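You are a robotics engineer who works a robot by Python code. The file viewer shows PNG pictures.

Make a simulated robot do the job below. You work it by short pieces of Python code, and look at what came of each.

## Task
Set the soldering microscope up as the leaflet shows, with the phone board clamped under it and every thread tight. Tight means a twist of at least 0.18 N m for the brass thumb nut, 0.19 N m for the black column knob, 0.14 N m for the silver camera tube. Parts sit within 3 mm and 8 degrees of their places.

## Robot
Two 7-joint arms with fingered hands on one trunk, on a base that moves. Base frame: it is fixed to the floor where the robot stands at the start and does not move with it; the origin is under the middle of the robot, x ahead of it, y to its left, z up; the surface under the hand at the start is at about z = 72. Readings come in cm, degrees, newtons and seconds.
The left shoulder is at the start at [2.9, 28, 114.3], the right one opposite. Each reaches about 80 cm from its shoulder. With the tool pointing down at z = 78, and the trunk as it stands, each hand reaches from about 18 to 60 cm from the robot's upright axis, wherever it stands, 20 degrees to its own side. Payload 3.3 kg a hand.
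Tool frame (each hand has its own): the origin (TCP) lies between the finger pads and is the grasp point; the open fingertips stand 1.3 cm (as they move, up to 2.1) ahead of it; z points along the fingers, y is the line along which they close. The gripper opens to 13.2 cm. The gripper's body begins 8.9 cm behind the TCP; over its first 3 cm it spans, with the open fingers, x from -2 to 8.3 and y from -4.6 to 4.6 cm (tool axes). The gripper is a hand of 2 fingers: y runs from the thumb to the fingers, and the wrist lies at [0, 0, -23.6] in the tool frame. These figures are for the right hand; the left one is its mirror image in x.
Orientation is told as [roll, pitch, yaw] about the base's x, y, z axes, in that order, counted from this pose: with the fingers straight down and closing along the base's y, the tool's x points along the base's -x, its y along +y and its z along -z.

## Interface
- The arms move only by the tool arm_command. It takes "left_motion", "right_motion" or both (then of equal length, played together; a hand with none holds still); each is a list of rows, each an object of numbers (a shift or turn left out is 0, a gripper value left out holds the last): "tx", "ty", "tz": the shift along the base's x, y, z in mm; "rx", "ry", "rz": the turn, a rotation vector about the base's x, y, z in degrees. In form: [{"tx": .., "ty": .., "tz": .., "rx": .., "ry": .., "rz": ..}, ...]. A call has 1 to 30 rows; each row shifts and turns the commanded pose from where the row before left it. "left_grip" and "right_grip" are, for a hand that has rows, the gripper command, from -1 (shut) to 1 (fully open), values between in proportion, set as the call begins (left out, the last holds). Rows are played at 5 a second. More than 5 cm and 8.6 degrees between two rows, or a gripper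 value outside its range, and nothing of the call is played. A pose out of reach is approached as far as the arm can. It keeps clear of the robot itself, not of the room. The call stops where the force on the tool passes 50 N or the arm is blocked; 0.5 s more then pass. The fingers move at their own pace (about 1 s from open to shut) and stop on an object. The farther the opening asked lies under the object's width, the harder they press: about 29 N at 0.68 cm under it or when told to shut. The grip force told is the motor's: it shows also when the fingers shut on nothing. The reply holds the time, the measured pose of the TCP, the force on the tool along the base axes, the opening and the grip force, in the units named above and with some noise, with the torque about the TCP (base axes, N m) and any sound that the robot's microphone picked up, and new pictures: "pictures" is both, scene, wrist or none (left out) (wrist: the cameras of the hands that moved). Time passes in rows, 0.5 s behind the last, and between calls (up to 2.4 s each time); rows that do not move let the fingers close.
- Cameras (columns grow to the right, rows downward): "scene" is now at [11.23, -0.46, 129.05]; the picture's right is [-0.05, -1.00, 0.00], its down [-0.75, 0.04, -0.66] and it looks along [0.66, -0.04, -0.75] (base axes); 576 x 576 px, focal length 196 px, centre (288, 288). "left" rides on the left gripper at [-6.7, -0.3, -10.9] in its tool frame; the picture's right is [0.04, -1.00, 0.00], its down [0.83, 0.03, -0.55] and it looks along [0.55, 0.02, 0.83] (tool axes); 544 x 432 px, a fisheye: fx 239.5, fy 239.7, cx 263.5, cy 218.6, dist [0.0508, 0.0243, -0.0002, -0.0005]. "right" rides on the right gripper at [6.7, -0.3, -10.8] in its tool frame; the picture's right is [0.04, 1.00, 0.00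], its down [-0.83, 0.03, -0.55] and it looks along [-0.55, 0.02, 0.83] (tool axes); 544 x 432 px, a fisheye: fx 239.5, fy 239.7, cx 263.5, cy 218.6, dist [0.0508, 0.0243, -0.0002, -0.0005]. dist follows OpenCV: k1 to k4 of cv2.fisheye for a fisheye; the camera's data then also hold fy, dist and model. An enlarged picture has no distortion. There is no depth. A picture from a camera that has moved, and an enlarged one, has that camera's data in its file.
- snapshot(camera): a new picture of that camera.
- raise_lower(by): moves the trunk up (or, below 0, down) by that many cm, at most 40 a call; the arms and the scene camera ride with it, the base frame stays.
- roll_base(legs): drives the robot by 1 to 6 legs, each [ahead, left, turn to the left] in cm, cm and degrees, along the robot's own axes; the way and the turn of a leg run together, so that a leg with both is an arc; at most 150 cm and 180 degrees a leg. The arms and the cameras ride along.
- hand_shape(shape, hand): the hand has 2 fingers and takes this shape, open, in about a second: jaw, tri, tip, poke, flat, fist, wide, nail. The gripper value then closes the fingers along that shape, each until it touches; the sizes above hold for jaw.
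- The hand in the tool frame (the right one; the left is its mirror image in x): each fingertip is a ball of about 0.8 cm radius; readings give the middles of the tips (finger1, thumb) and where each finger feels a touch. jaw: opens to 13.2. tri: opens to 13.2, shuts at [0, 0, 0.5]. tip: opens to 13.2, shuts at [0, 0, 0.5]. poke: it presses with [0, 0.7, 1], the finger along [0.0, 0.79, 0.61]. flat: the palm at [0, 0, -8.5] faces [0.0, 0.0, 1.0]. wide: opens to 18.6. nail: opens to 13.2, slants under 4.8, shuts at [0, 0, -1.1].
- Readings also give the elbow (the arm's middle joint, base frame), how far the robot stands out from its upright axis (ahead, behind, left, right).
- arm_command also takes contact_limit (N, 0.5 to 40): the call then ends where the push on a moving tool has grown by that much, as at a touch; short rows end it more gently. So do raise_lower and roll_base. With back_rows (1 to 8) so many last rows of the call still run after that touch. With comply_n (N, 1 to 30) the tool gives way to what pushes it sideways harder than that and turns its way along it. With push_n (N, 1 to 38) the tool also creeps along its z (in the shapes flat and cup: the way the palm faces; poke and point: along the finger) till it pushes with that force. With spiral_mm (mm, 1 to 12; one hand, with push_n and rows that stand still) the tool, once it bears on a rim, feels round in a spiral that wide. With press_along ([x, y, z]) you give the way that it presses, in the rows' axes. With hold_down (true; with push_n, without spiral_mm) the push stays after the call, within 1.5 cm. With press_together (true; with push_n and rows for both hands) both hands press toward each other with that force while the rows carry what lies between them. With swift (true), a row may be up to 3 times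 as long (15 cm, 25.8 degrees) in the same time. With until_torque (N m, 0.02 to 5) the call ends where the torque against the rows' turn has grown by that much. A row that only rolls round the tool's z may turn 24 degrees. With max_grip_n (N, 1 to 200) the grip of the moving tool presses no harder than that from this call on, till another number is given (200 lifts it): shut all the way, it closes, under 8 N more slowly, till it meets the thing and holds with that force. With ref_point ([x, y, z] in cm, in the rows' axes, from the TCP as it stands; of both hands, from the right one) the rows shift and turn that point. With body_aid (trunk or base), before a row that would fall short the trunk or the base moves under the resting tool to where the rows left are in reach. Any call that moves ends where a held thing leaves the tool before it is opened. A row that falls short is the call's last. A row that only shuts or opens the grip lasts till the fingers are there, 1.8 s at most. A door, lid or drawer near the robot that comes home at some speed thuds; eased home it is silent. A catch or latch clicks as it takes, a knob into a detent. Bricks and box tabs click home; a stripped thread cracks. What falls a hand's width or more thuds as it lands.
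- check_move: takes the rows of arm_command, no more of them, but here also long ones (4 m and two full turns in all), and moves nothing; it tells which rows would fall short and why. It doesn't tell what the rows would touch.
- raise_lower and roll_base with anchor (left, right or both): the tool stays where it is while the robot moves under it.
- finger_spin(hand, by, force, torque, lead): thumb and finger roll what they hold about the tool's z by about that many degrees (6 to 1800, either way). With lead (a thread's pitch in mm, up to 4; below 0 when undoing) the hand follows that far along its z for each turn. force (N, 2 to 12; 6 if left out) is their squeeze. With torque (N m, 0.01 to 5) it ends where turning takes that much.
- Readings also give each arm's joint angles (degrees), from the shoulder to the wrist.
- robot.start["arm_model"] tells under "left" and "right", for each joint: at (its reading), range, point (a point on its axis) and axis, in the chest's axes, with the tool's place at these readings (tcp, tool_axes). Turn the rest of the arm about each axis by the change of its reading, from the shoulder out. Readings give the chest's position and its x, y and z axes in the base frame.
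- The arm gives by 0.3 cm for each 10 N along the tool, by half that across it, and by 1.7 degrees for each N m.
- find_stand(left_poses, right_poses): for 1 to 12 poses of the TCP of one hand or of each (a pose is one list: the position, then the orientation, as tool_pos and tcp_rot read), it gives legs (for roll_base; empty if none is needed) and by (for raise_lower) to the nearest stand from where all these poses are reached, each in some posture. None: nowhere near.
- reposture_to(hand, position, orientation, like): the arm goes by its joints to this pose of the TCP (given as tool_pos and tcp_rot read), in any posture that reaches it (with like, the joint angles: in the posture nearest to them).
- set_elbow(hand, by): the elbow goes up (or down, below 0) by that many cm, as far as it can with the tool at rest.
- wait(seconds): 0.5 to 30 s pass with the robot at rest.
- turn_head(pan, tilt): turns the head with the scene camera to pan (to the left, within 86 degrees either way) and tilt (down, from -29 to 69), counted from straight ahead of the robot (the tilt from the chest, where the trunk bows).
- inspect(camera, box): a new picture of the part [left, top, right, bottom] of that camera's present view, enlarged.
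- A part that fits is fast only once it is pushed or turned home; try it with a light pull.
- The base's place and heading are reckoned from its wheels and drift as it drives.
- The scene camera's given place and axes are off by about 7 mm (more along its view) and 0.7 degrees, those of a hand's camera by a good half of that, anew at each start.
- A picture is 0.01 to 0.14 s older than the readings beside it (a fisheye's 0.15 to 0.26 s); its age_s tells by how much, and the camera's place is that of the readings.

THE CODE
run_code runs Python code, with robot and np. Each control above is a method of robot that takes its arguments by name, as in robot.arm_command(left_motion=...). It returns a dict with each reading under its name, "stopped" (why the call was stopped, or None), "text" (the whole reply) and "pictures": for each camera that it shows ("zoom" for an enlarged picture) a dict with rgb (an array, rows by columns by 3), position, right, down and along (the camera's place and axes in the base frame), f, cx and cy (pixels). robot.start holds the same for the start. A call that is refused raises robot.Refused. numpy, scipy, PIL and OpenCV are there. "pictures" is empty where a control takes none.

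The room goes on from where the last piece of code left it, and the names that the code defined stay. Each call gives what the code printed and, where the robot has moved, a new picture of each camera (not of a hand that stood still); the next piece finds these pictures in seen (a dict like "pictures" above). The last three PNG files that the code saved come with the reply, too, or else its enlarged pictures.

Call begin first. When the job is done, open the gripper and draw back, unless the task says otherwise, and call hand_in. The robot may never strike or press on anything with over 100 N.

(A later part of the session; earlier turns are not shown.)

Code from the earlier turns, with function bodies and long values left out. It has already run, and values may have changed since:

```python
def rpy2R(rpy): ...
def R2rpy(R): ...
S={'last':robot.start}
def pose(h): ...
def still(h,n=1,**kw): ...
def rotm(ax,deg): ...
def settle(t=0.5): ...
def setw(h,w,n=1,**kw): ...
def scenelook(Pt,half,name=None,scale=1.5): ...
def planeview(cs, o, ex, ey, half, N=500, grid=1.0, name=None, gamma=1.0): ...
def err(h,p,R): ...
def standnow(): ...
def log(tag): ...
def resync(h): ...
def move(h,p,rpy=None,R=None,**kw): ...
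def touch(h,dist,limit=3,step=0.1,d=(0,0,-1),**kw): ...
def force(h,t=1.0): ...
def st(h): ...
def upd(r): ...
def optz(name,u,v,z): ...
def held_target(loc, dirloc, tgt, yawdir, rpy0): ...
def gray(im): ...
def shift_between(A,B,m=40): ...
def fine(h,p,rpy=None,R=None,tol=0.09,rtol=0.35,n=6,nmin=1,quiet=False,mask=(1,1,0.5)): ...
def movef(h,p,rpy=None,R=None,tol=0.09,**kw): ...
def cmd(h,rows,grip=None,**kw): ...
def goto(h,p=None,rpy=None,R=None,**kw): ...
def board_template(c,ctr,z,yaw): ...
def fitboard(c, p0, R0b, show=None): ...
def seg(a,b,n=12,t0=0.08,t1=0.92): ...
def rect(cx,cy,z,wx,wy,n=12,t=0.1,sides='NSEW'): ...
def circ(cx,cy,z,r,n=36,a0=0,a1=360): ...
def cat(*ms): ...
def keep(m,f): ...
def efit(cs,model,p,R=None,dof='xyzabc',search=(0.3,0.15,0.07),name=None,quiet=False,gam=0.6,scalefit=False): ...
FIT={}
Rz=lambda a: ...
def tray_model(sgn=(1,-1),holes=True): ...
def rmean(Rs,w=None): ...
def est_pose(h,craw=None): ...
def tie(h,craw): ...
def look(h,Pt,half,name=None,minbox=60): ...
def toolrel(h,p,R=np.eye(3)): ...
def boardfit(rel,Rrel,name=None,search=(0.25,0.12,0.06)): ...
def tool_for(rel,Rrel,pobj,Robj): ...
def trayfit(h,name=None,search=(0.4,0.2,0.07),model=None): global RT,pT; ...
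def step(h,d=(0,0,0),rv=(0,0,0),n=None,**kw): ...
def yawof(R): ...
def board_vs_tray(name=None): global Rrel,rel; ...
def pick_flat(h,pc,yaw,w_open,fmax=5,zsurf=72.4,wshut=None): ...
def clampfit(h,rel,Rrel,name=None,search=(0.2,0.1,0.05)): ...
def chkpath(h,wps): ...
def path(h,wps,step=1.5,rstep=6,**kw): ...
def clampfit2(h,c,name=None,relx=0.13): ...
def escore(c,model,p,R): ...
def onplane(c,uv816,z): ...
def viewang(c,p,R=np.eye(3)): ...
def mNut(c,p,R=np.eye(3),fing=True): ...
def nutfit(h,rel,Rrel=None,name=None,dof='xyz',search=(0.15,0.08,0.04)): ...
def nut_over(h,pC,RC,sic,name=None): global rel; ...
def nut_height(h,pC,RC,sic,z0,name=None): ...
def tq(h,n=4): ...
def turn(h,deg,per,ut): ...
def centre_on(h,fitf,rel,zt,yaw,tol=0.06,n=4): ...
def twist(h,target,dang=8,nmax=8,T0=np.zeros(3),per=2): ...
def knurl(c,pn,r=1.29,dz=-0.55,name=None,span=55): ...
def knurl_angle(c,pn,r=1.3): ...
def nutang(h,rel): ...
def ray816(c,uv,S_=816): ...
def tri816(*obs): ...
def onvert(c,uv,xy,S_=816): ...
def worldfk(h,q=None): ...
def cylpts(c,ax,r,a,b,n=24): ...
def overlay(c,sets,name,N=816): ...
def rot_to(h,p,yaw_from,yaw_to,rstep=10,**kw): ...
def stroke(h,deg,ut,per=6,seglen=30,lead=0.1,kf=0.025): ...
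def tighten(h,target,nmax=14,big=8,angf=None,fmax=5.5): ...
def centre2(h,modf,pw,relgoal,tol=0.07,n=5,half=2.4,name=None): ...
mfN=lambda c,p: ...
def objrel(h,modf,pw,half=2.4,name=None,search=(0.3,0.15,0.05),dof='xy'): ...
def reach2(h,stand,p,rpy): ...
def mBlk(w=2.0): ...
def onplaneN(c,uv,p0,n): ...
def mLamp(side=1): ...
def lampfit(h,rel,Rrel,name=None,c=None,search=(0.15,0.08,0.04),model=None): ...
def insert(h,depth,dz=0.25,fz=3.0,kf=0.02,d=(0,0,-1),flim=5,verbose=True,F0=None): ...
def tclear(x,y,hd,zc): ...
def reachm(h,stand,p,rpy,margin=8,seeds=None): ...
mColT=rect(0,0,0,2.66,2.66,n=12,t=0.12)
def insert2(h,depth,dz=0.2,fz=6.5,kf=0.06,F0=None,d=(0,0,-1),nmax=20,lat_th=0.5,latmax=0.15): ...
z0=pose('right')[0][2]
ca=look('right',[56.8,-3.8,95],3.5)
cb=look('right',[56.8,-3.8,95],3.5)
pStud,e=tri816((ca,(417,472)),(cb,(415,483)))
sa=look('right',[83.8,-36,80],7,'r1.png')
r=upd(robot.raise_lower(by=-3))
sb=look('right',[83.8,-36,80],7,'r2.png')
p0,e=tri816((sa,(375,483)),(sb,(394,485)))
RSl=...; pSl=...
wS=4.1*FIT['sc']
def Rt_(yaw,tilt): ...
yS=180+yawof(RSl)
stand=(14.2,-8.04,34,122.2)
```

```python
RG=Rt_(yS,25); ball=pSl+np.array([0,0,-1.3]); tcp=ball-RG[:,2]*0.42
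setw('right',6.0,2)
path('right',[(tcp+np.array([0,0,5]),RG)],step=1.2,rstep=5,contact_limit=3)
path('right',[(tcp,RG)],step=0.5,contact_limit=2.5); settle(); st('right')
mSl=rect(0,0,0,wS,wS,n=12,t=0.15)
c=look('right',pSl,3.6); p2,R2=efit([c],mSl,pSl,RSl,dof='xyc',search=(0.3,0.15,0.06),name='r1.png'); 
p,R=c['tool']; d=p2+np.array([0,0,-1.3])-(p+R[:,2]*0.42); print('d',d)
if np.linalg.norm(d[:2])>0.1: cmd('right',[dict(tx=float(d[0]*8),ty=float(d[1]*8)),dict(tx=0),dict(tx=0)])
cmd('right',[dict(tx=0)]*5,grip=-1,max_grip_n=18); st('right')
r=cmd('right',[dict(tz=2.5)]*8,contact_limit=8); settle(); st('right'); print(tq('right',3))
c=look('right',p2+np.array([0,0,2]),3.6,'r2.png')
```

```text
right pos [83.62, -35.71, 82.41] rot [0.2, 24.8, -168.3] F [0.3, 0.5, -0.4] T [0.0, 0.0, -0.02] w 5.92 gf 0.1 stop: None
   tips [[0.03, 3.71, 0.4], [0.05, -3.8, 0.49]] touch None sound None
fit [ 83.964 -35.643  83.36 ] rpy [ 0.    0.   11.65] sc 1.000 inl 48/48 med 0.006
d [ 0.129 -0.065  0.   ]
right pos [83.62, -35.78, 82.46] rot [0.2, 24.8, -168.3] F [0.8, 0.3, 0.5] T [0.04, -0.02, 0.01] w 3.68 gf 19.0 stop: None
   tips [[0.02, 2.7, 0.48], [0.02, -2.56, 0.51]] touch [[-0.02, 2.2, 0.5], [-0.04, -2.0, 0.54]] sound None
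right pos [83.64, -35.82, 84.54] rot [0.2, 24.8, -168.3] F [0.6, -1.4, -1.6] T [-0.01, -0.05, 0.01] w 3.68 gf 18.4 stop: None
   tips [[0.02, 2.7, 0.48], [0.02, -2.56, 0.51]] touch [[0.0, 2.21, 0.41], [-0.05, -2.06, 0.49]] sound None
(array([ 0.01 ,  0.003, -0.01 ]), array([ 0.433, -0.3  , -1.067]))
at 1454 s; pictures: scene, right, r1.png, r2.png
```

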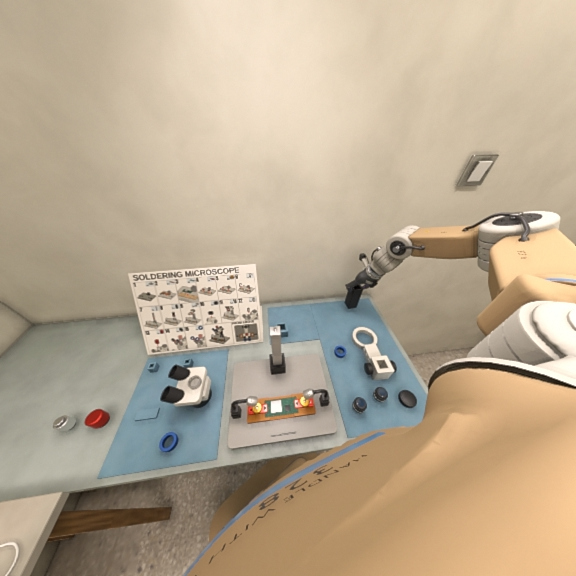

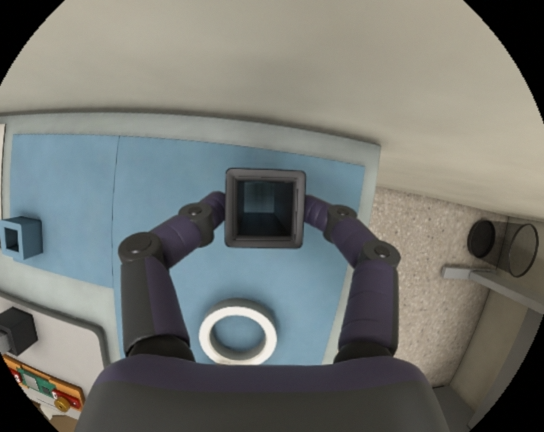

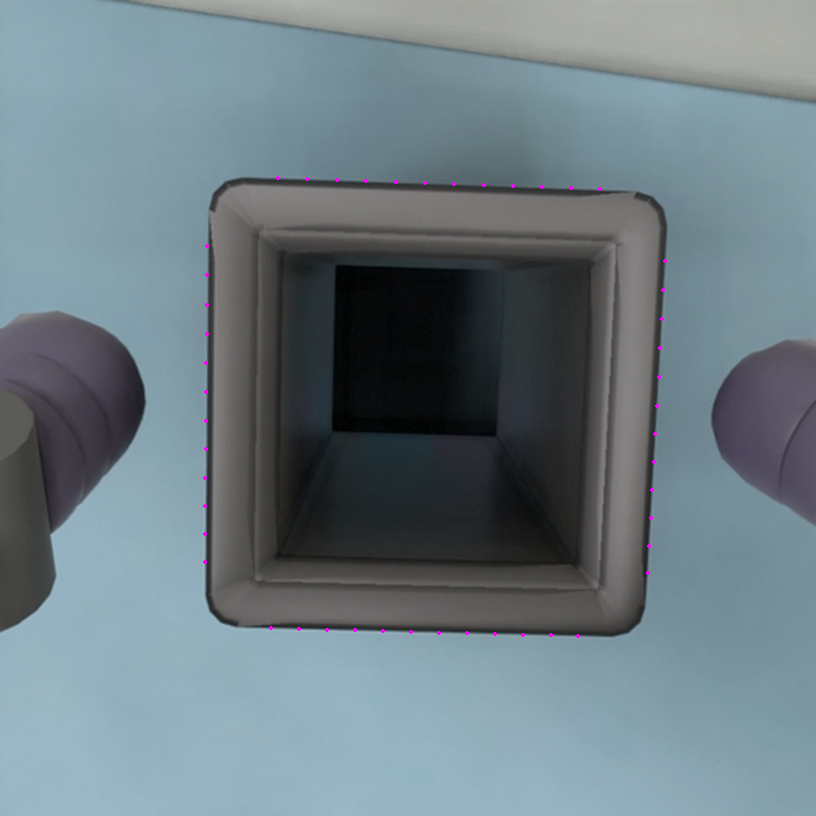

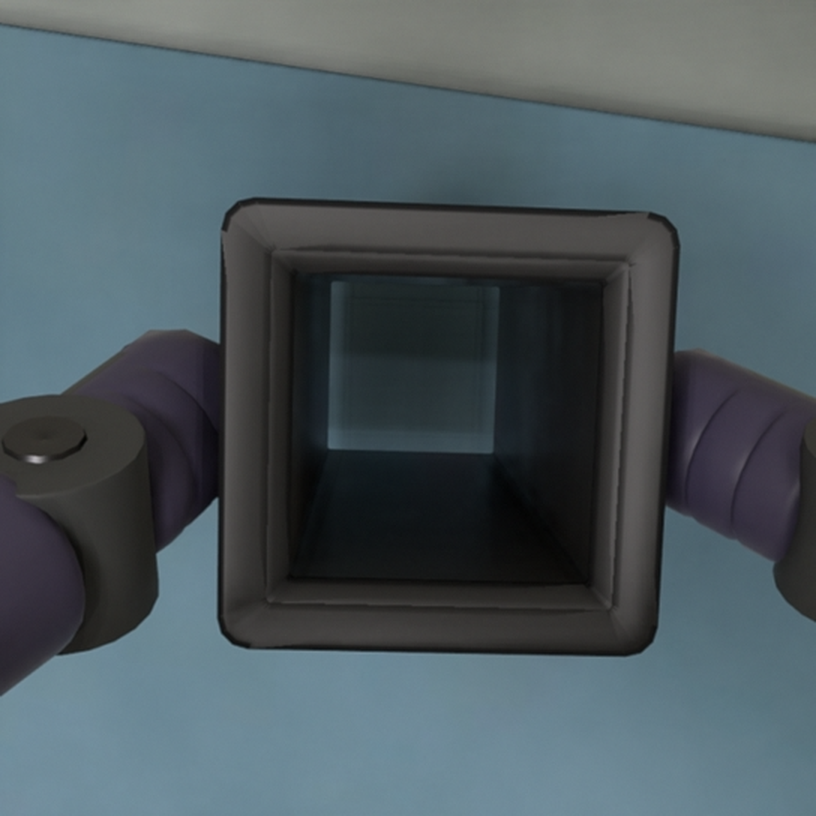

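```python
mSl2=cat(rect(0,0,0,wS,wS,n=12,t=0.15),rect(0,0,-10.9,2.88,2.88,n=12,t=0.12))
def slfit(h,rel,Rrel,name=None,search=(0.25,0.12,0.05)):
    settle(); p,R=pose(h); c=look(h,p+R@rel,3.0); p,R=c['tool']
    pb,Rb=efit([c],mSl2,p+R@rel,R@Rrel,search=search,name=name); return R.T@(pb-p),R.T@Rb,pb,Rb,c
p,R=c['tool']; relS=R.T@(p2+np.array([0,0,2.1])-p); RrelS=R.T@R2
relS,RrelS,pb,Rb,c=slfit('right',relS,RrelS,'r1.png',search=(0.4,0.2,0.1,0.05))
path('right',[([82,-35,92],RG),([74,-26,100],Rt_(188,25))],step=1.5)
r=upd(robot.raise_lower(by=6)); resync('left'); resync('right'); print(r['chest position'],r['right_tool_pos'],r['right_joint angles'])
RP=Rt_(185.5,25)
print(chkpath('right',[([66,-14,108.5],RP),([56.7,-3.9,108.5],RP),([56.7,-3.9,100],RP),([56.7,-3.9,94],RP),([56.7,-3.9,88],RP)]))
```

```text
fit [ 83.975 -35.893  85.485] rpy [ 1.06  0.09 11.65] sc 1.000 inl 86/96 med 0.002
[14.99, -7.4, 128.68] [74.07, -26.06, 105.87] [118.0, 74.5, -109.2, 118.3, -83.7, -13.6, -112.4]
(7, 'every row is in reach\nright fingertips at the last pose, as now bent (base frame): [[57.1, -6.6, 87.6], [56.6, -1.3, 87.7]]')
at 1459 s; pictures: scene, right, left, r1.png
```

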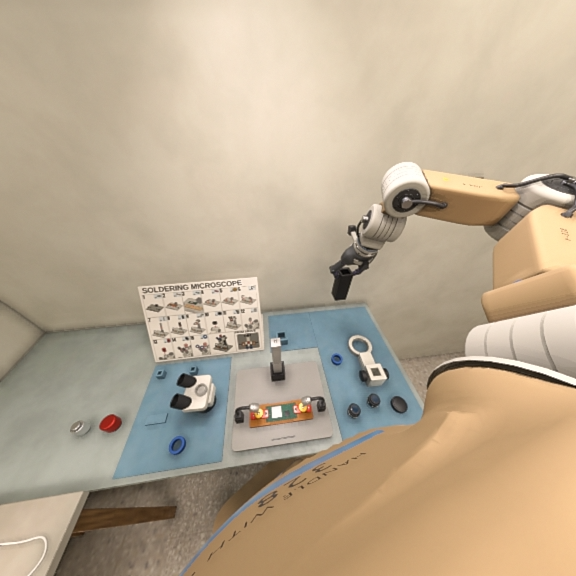

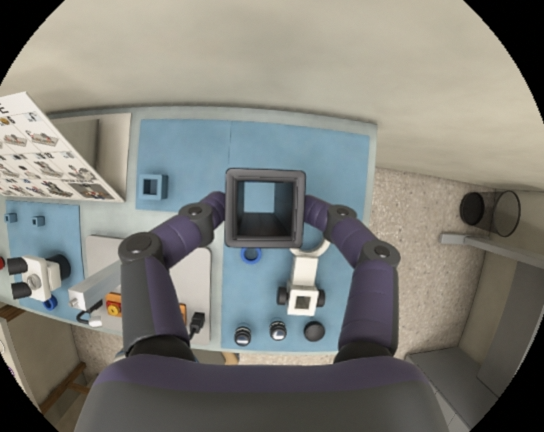

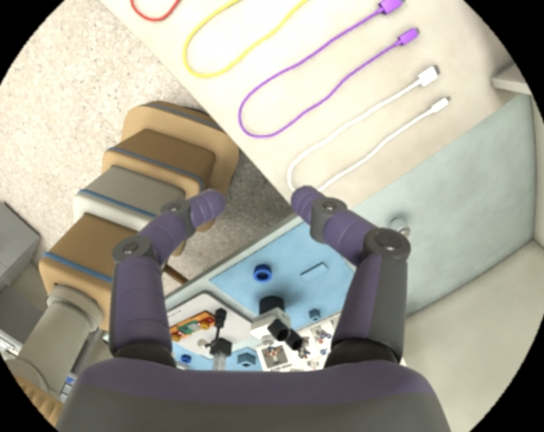

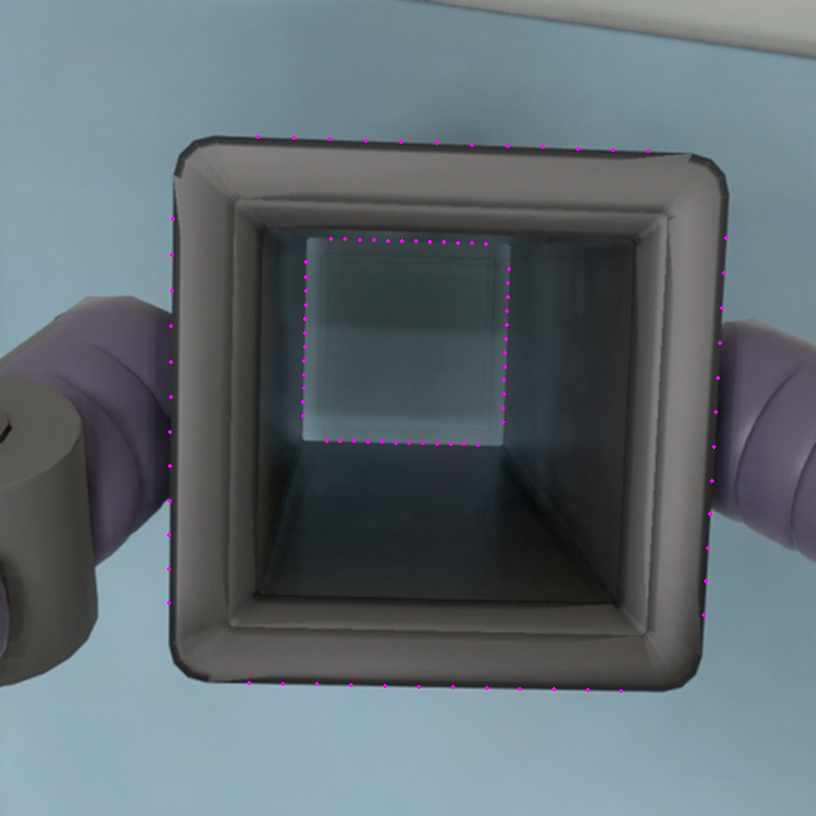

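```python
path('right',[([66,-14,108.5],RP)],step=1.5)
relS,RrelS,pb,Rb,c=slfit('right',relS,RrelS)
Rg=rotm([0,0,1],5.5)
pt,Rt=tool_for(relS,RrelS,[56.83,-3.88,108.3],Rg); print(pt,R2rpy(Rt))
path('right',[(pt+np.array([0,0,1.2]),Rt),(pt,Rt)],step=1.0)
relS,RrelS,pb,Rb,c=slfit('right',relS,RrelS,'r1.png'); print('bottom',pb-10.9*Rb[:,2])
c2=look('right',pb-10.9*Rb[:,2],2.2,'r2.png'); scenelook([56.8,-3.8,97],5,'s1.png',816/576);
```

```text
fit [ 66.282 -14.116 109.496] rpy [1.21 0.09 5.12] sc 1.000 inl 92/96 med 0.002
[ 56.592  -3.719 107.355] [   1.293   25.092 -173.977]
fit [ 56.858  -3.851 108.354] rpy [0.07 0.06 5.39] sc 1.000 inl 89/96 med 0.005
bottom [56.846 -3.839 97.454]
at 1468 s; pictures: scene, right, r1.png, r2.png, s1.png
```

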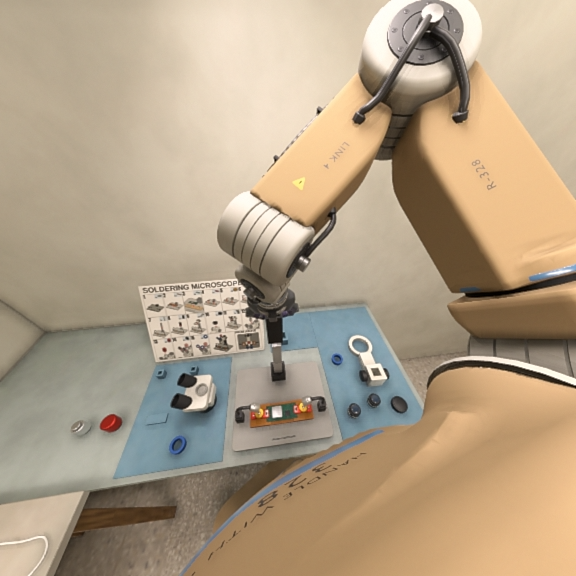

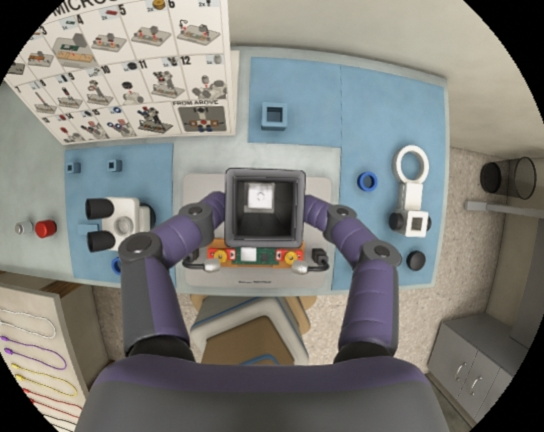

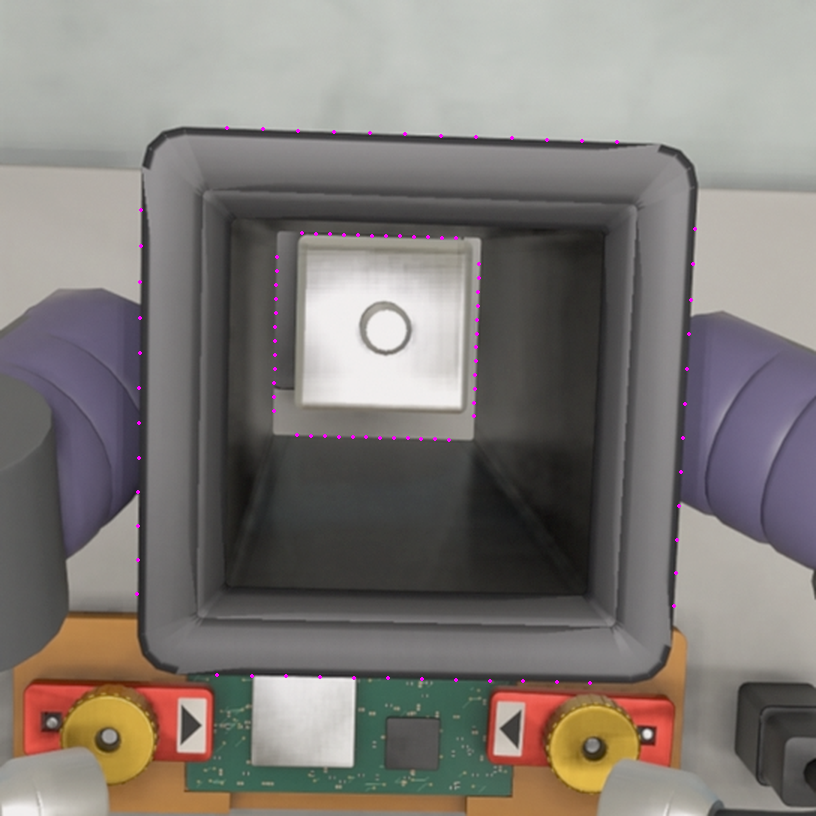

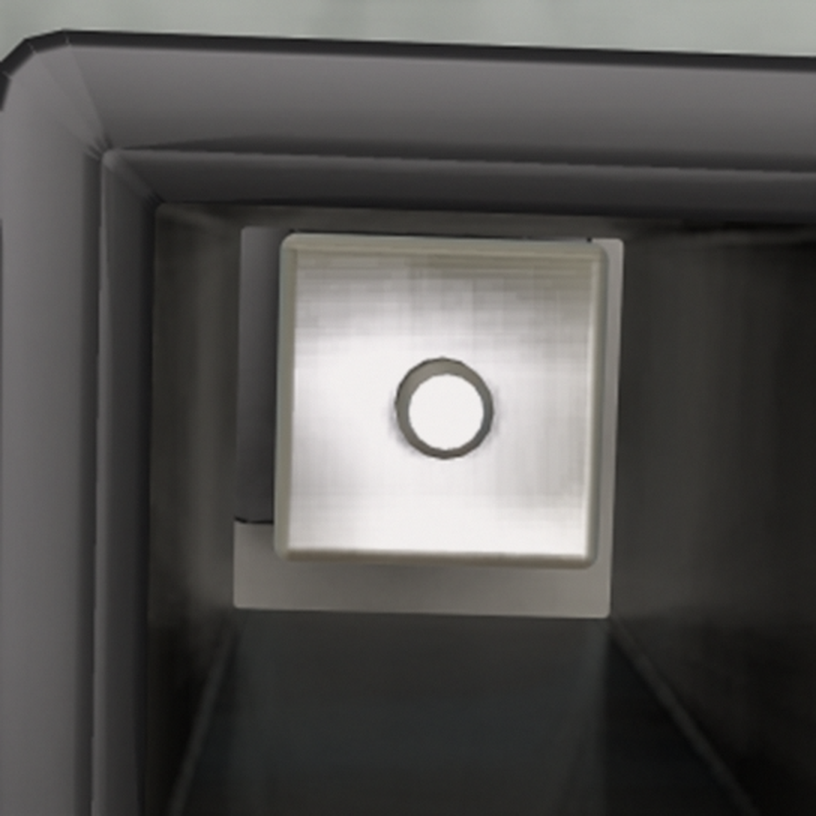

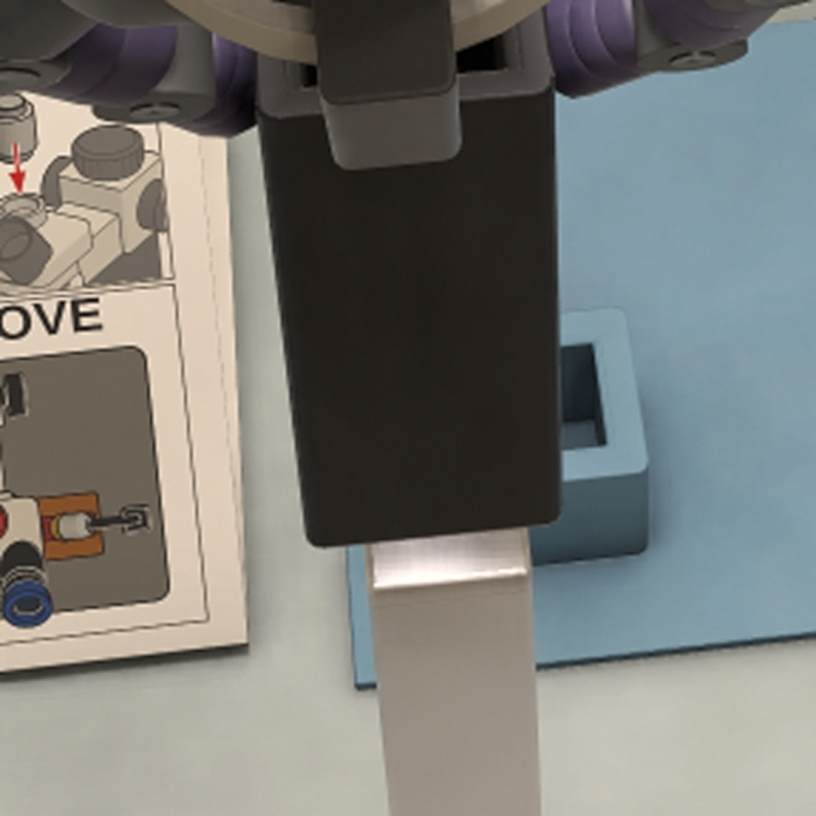

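```python
mColO=cat(rect(0,0,-0.1,2.76,2.76,n=12,t=0.12),circ(0,0,1.42,0.3,16))
pCo=np.array([56.83,-3.88,94.82]); RCo=rotm([0,0,1],5.5)
def sl_off(name=None):
    global relS,RrelS,pCo,RCo
    relS,RrelS,pb,Rb,c=slfit('right',relS,RrelS,search=(0.12,0.06,0.04))
    pCo,RCo=efit([c],mColO,pCo,RCo,dof='xyc',search=(0.15,0.08,0.04),name=name)
    b=pb-10.9*Rb[:,2]; d=pCo-b; print('   d',d,'dyaw %.2f'%(yawof(RCo)-yawof(Rb))); return d
d=sl_off()
for i in range(5):
    dz=max(d[2]+0.35,-1.0)
    cmd('right',[dict(tx=float(d[0]*4),ty=float(d[1]*4),tz=float(dz*5))]*2+[dict(tx=0)],contact_limit=3)
    d=sl_off('r1.png')
    if d[2]>-0.5 and np.hypot(d[0],d[1])<0.06: break
st('right')
```

```text
fit [ 56.858  -3.848 108.354] rpy [0.06 0.04 5.4 ] sc 1.000 inl 93/96 med 0.003
fit [56.932 -3.91  94.82 ] rpy [0.  0.  5.7] sc 1.000 inl 28/64 med 0.005
   d [ 0.084 -0.073 -2.634] dyaw 0.30
fit [ 56.94   -3.984 107.375] rpy [0.07 0.05 5.48] sc 1.000 inl 83/96 med 0.003
fit [56.92  -3.945 94.82 ] rpy [0.   0.   5.57] sc 1.000 inl 27/64 med 0.026
   d [-0.009  0.026 -1.655] dyaw 0.09
fit [ 56.926  -3.878 106.289] rpy [0.17 0.05 5.46] sc 1.000 inl 92/96 med 0.003
fit [56.969 -3.954 94.82 ] rpy [0.   0.   5.78] sc 1.000 inl 31/64 med 0.006
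   d [ 0.056 -0.107 -0.569] dyaw 0.32
fit [ 56.998  -3.961 106.066] rpy [0.05 0.34 5.44] sc 1.000 inl 76/96 med 0.003
fit [56.993 -3.983 94.82 ] rpy [0.  0.  5.2] sc 1.000 inl 41/64 med 0.007
   d [ 0.06  -0.025 -0.347] dyaw -0.24
fit [ 56.98   -4.006 106.117] rpy [0.05 0.04 5.46] sc 1.000 inl 86/96 med 0.002
fit [57.029 -3.999 94.82 ] rpy [0.   0.   5.48] sc 1.000 inl 49/64 med 0.006
   d [ 0.057 -0.001 -0.397] dyaw 0.02
right pos [56.65, -3.95, 105.23] rot [1.2, 25.1, -174.2] F [0.1, 0.1, -1.2] T [-0.01, 0.02, 0.0] w 3.69 gf 18.2 stop: None
   tips [[0.1, 2.67, 0.48], [0.02, -2.56, 0.51]] touch [[0.02, 2.15, 0.48], [0.09, -2.03, 0.38]] sound None
at 1474 s; pictures: scene, right, r1.png
```

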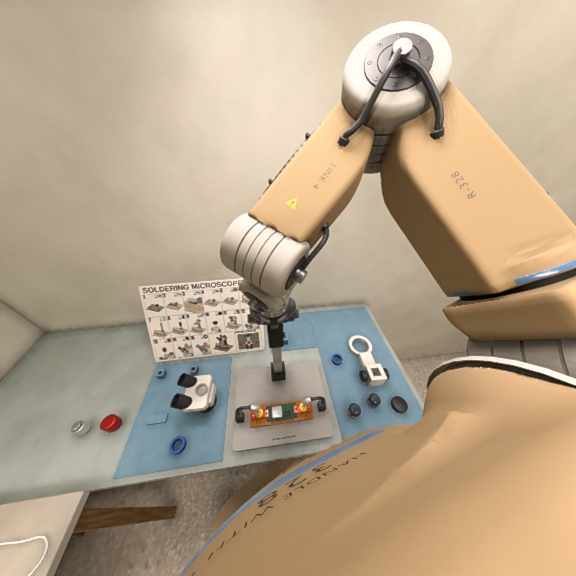

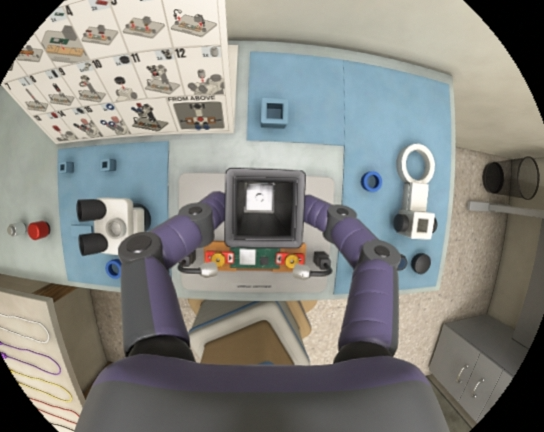

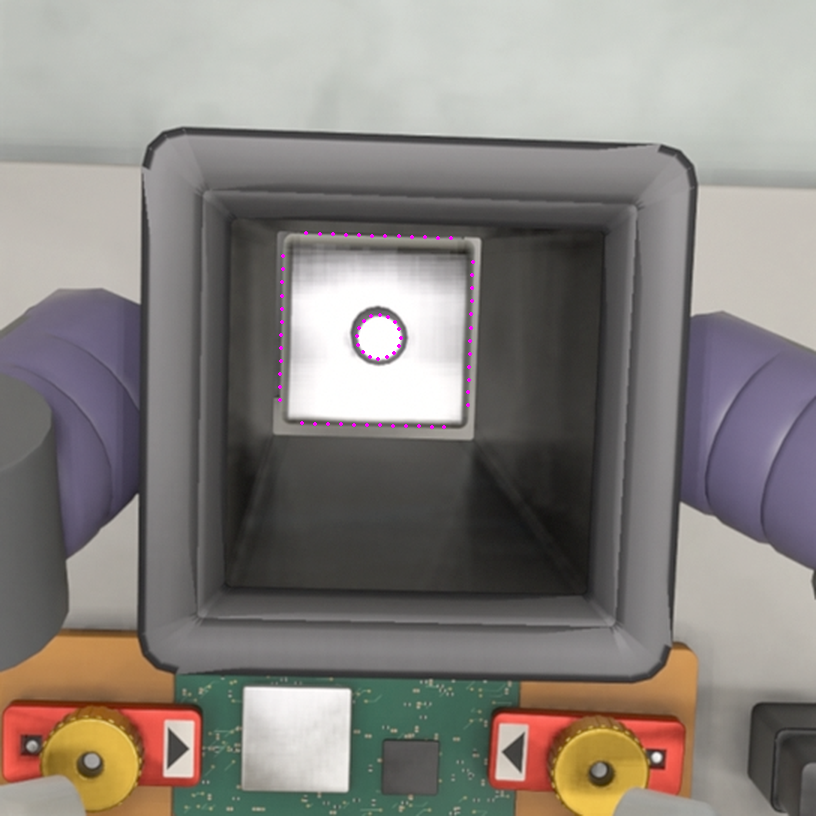

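```python
F0=tq('right',4)[1]; print(F0)
cmd('right',[dict(tx=0.4,tz=-1.5)]+[dict(tz=-1.5)]*7,contact_limit=3); st('right')
if not S['last']['stopped']:
    s,F=insert('right',16.5,dz=0.7,fz=4,kf=0.03,flim=5,F0=F0)
st('right'); settle(); p,R=pose('right'); c=look('right',p+R@relS,3.5,'r1.png'); scenelook([56.8,-3.8,83],8,'s1.png',816/576);
```

```text
[-0.25  -0.225 -1.025]
right pos [56.86, -3.92, 103.86] rot [1.2, 25.1, -174.2] F [-0.7, 0.5, -0.3] T [-0.02, -0.03, 0.0] w 3.69 gf 18.4 stop: None
   tips [[0.1, 2.67, 0.48], [0.02, -2.56, 0.51]] touch [[-0.07, 2.11, 0.57], [-0.01, -1.97, 0.35]] sound None
  s 0.68 F [ 0.2 -0.4 -1.5] T [-0.02, 0.03, -0.01] 
  s 1.49 F [-0.8  0.7 -0.7] T [0.03, -0.02, 0.0] 
  s 2.20 F [-0.   0.2  0.3] T [0.0, 0.0, 0.02] 
  s 2.66 F [ 0.2  0.1 -0.1] T [-0.02, -0.04, 0.0] 
  s 3.54 F [ 1.   0.2 -0.3] T [-0.03, -0.02, 0.0] 
  s 4.09 F [ 0.   0.4 -0.4] T [-0.02, 0.02, 0.0] 
  s 4.82 F [ 0.8  0.2 -0.3] T [-0.04, 0.0, -0.03] 
  s 5.59 F [ 0.8  0.5 -0.7] T [-0.01, -0.01, -0.01] 
  s 6.22 F [ 1.8 -0.6  0.2] T [0.0, 0.01, -0.01] 
  s 7.05 F [ 0.2 -0.5  1. ] T [-0.02, 0.01, 0.02] 
  s 7.71 F [-0.8 -0.6  0.1] T [-0.04, -0.02, 0.01] 
  s 8.35 F [-0.8  0.4 -0.2] T [0.0, 0.01, -0.04] 
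  s 8.97 F [ 0.  -0.8 -0.5] T [-0.01, 0.01, -0.02] 
  s 9.76 F [-1.  -0.6 -0.5] T [0.0, 0.03, 0.01] 
  s 10.45 F [0.6 0.  0.1] T [-0.02, -0.02, 0.01] 
  s 11.13 F [-0.4  0.4 -0.1] T [0.03, -0.06, 0.01] 
  s 11.79 F [-0.6  0.6 -0.1] T [-0.01, -0.02, -0.01] 
  s 12.58 F [-0.  -0.5 -0.4] T [-0.01, -0.01, 0.0] 
  s 13.33 F [-0.8  0.2  0.4] T [0.01, 0.03, -0.01] 
  s 13.97 F [-2.4 -0.6  0.3] T [0.02, 0.03, 0.01] 
  s 14.77 F [-2.8  0.3  0.5] T [0.0, 0.0, -0.02] 
  s 15.28 F [-0.4 -0.1 -0.5] T [-0.01, 0.01, -0.04] 
  s 15.63 F [ 0.2 -0.5  2. ] T [0.03, -0.01, -0.02] stop
right pos [56.65, -3.84, 88.23] rot [1.2, 25.0, -174.1] F [-0.1, -0.7, 1.0] T [0.03, -0.01, -0.02] w 3.7 gf 18.1 stop: stopped in row 2 (right hand): the force on the tool changed by as much as was asked; the commanded pose now lies on the row's line, as far along as the tool got
   tips [[0.02, 2.64, 0.46], [-0.06, -2.54, 0.4]] touch [[0.02, 2.08, 0.46], [-0.01, -2.07, 0.44]] sound None
at 1498 s; pictures: scene, right, r1.png, s1.png
```

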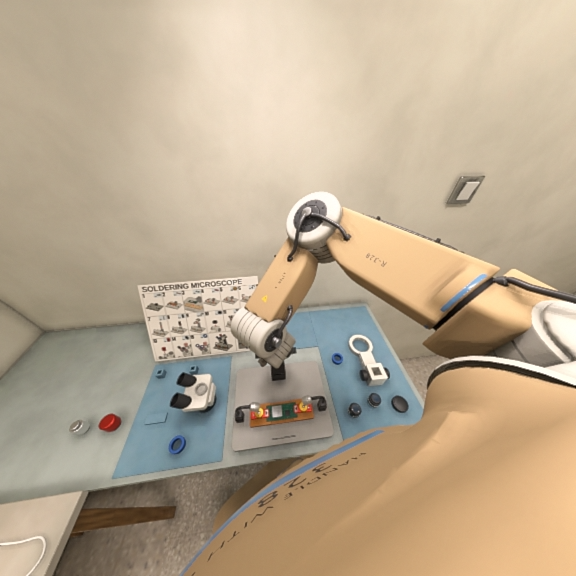

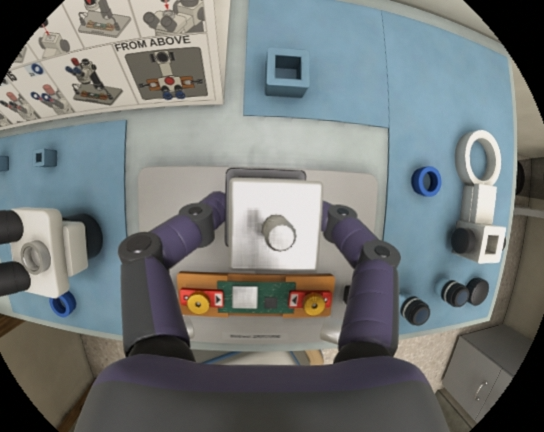

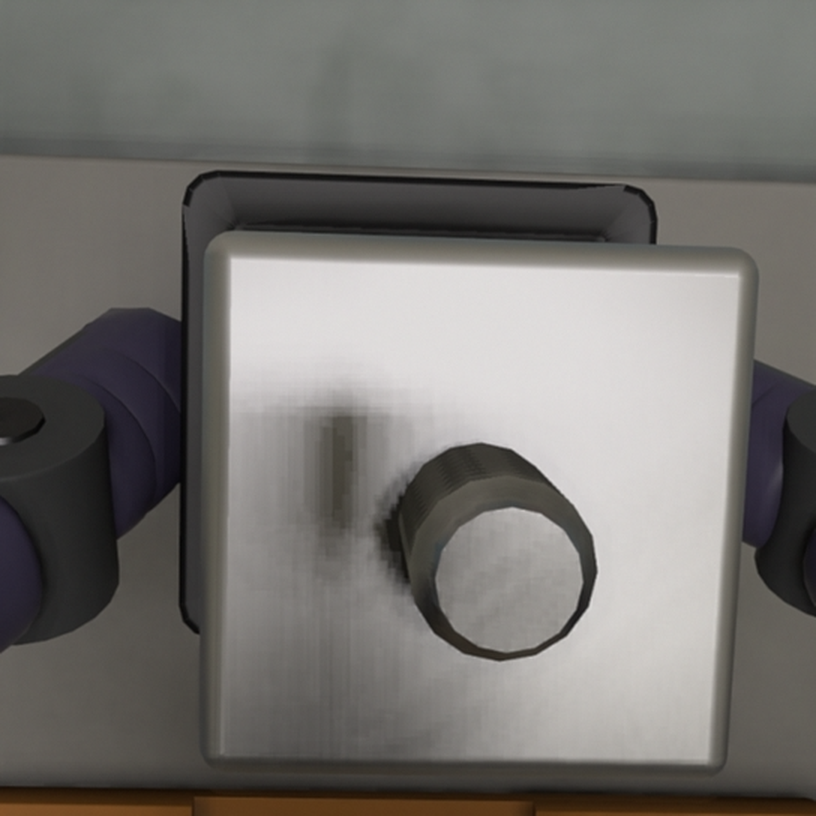

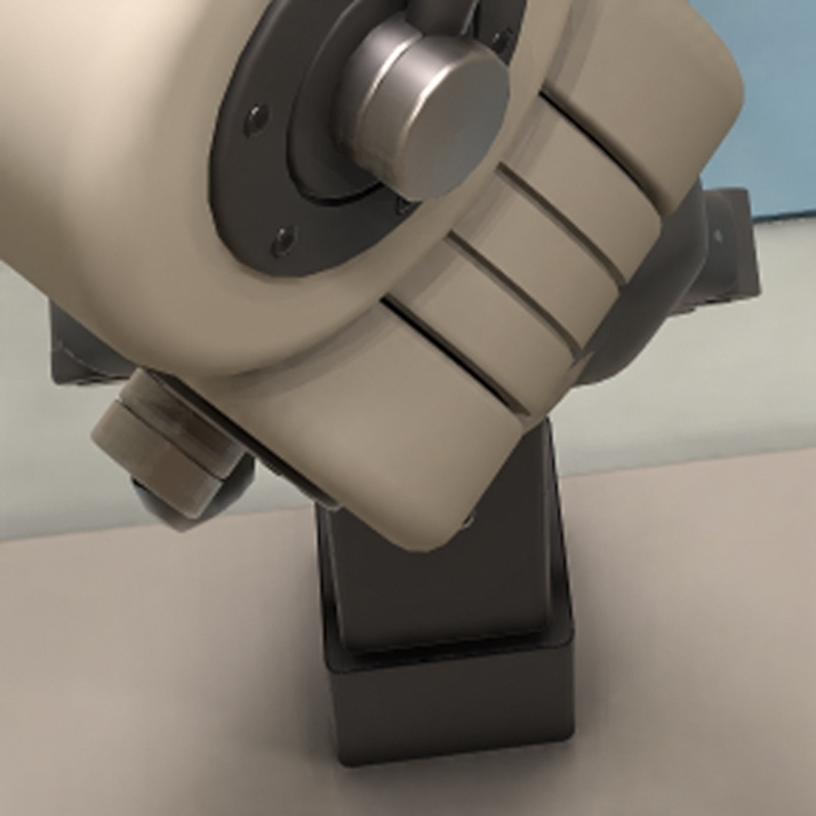

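```python
import inspect as _i
st('right')
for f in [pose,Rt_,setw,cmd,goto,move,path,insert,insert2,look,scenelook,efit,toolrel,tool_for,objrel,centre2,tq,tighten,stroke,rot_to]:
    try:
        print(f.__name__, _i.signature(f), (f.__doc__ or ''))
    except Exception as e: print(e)
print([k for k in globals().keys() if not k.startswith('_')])
```

```text
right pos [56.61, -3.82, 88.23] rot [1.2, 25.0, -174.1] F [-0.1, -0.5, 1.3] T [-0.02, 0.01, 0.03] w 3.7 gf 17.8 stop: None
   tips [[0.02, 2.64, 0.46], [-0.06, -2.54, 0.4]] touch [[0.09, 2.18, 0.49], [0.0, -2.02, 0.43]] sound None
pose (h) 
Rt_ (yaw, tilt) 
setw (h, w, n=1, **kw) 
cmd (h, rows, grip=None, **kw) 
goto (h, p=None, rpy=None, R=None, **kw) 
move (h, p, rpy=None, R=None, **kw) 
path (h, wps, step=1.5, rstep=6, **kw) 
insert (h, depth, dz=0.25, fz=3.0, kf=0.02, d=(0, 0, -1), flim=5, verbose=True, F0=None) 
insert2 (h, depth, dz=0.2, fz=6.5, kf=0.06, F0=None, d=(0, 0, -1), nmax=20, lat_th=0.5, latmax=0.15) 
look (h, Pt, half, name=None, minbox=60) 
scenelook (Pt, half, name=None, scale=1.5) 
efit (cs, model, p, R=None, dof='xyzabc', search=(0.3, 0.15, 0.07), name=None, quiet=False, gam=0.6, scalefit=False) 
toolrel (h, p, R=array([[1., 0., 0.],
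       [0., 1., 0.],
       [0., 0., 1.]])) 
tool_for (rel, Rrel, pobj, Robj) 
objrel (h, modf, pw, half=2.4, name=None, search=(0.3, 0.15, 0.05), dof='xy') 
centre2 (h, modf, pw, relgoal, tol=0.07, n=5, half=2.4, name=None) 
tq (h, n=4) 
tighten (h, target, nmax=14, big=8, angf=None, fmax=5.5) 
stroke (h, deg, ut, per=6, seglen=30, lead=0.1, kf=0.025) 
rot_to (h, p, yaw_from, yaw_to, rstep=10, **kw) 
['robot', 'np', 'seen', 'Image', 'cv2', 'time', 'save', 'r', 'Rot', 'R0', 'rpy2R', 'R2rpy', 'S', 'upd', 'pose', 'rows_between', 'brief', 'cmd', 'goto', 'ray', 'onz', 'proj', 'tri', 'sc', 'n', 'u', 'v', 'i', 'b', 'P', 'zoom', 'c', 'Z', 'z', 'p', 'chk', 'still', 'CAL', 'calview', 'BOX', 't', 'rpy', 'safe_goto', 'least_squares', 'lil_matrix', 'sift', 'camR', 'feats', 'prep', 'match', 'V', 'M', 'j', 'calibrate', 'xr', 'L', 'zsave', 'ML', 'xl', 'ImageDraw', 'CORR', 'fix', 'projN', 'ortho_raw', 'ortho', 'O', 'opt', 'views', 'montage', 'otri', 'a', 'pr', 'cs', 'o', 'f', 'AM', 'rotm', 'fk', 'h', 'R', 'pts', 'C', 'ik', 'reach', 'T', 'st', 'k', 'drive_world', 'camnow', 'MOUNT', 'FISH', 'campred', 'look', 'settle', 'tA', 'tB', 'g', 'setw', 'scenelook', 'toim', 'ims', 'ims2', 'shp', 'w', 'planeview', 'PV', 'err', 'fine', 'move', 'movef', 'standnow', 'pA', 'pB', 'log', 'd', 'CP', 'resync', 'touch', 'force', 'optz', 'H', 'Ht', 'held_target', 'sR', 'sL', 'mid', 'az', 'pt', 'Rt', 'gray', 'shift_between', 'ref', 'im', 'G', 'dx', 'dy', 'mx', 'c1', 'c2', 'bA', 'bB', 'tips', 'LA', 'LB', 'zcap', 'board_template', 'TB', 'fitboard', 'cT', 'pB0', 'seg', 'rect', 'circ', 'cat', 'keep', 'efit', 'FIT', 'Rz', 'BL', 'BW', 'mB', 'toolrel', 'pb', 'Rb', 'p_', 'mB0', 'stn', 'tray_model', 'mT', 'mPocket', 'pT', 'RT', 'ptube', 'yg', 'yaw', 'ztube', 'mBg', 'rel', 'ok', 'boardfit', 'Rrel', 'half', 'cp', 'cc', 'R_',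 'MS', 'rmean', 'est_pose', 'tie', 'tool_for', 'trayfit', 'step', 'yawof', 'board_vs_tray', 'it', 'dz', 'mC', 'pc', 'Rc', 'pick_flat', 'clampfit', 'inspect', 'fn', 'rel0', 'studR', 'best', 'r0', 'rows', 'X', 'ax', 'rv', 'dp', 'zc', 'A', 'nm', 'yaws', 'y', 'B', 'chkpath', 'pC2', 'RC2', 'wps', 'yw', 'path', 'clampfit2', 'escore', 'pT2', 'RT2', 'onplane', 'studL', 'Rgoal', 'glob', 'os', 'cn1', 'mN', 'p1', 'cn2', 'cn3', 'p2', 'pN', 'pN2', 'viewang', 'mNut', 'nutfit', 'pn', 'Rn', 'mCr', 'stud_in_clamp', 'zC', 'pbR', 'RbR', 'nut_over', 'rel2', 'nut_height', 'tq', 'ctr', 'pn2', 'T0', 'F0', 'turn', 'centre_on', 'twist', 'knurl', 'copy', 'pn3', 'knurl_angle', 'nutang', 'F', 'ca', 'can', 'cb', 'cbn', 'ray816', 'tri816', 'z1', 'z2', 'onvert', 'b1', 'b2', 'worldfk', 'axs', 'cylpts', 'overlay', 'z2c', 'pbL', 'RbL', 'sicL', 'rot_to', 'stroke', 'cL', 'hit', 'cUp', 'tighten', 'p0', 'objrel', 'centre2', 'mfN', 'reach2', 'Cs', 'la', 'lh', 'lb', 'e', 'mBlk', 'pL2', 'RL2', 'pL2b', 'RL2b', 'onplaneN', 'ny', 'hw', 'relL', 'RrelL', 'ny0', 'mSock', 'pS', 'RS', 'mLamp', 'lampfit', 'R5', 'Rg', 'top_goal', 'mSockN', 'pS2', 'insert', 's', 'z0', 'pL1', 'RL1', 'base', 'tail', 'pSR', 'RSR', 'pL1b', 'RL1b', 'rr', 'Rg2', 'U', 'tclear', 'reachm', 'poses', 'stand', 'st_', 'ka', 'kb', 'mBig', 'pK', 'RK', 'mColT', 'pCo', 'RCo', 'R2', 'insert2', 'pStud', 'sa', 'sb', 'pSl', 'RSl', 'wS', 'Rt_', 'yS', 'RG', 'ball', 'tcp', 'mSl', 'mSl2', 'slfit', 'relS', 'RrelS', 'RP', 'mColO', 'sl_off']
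at 1498 s; pictures: none, as the robot has not moved
```

```python
print(robot.start.keys())
look('right',np.array([56.9,-3.9,89.2]),5,'a.png')
scenelook(np.array([56.9,-3.9,86]),14,'b.png')
scenelook(np.array([58,-38,75]),16,'c.png')
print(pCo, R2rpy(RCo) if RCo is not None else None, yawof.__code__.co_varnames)
print(Rt_(185.5,25))
```

```text
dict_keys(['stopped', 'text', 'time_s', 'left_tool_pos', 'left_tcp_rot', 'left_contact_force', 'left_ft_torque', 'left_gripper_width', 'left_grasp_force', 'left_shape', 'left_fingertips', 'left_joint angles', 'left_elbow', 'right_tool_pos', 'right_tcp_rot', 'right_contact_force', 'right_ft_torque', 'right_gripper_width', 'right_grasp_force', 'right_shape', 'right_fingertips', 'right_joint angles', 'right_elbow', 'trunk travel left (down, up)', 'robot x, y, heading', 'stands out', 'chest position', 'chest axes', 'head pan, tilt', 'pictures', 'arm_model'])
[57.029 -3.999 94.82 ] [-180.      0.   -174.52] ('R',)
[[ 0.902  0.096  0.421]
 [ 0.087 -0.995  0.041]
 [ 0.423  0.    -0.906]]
at 1498 s; pictures: a.png, b.png, c.png
```

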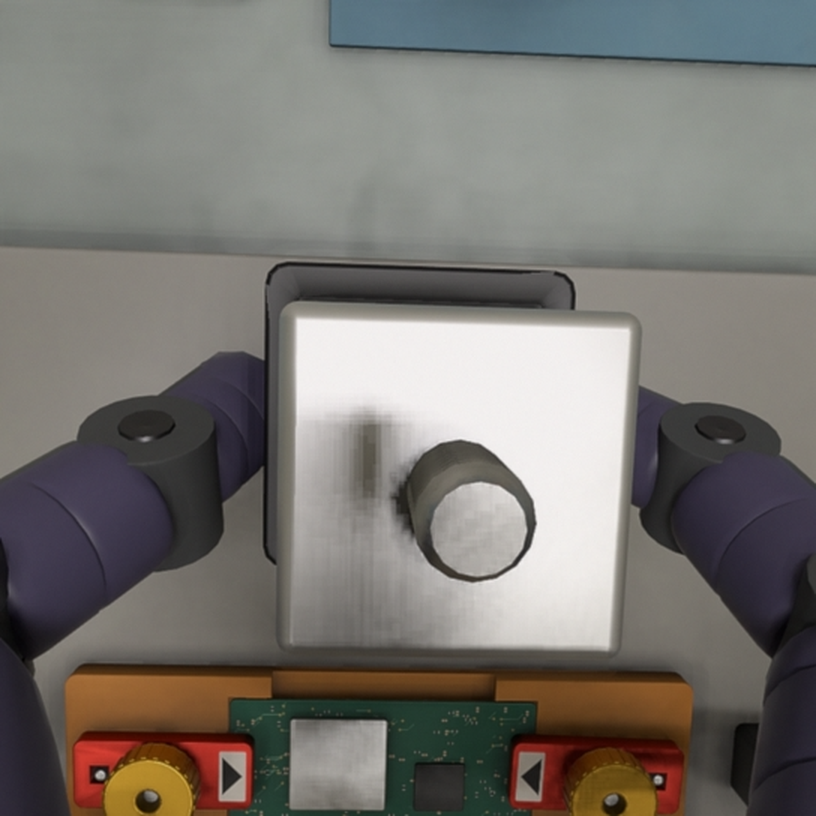

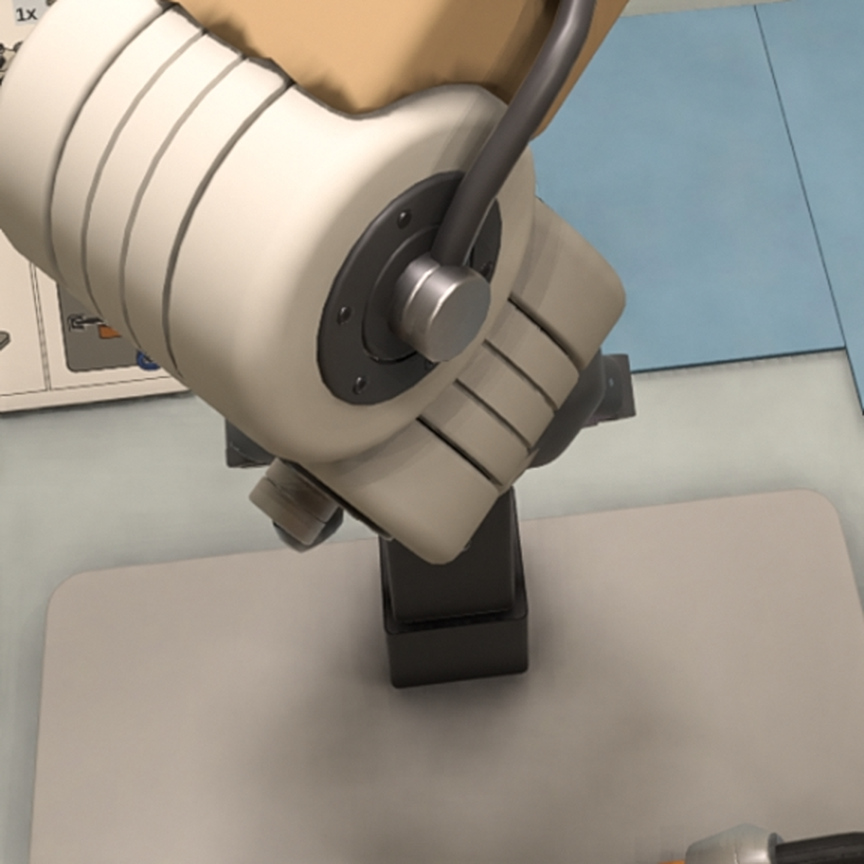

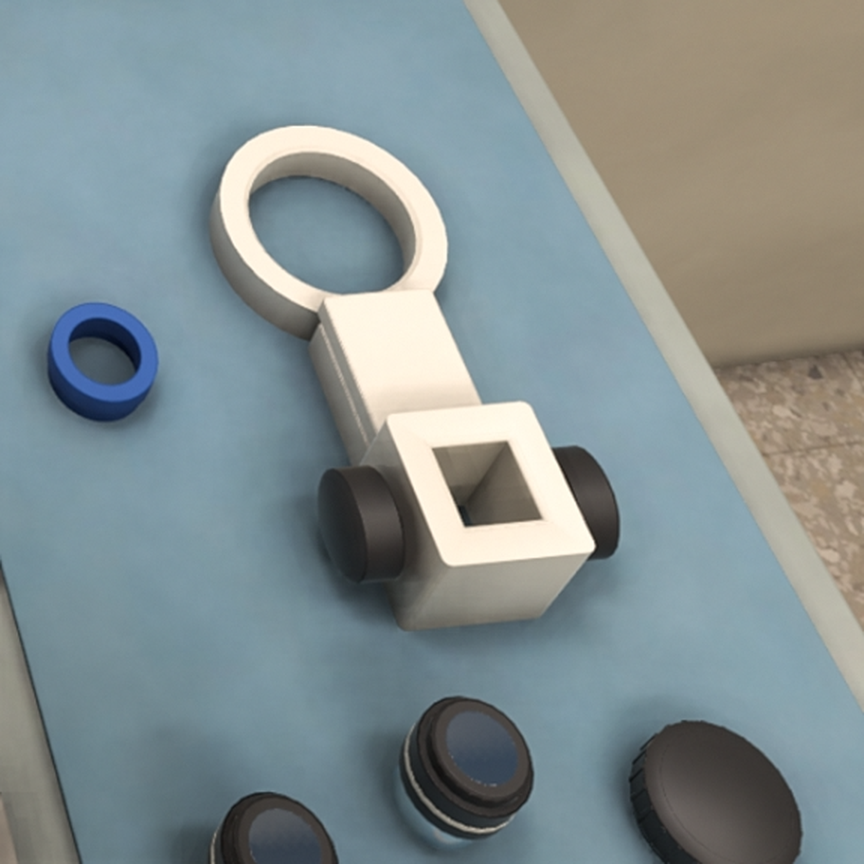

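```python
r=setw('right',6.0,n=3); st('right')
p,R=pose('right'); print(p,R2rpy(R))
r=path('right',[(p+np.array([0,0,12.5]),R)],step=1.2,contact_limit=6); st('right')
scenelook(np.array([56.9,-3.9,86]),14,'b.png')
```

```text
right pos [56.59, -3.75, 88.11] rot [1.1, 25.0, -174.1] F [0.1, 0.4, 0.6] T [-0.01, -0.05, 0.0] w 6.06 gf 0.0 stop: None
   tips [[0.05, 3.82, 0.49], [-0.03, -3.71, 0.48]] touch None sound None
[56.59 -3.75 88.11] [   1.1   25.  -174.1]
right pos [56.43, -3.51, 100.61] rot [1.1, 25.0, -174.1] F [1.7, 0.3, 0.1] T [0.02, -0.02, 0.0] w 6.06 gf 0.1 stop: None
   tips [[0.05, 3.82, 0.49], [-0.03, -3.71, 0.48]] touch None sound None
at 1505 s; pictures: scene, right, b.png
```

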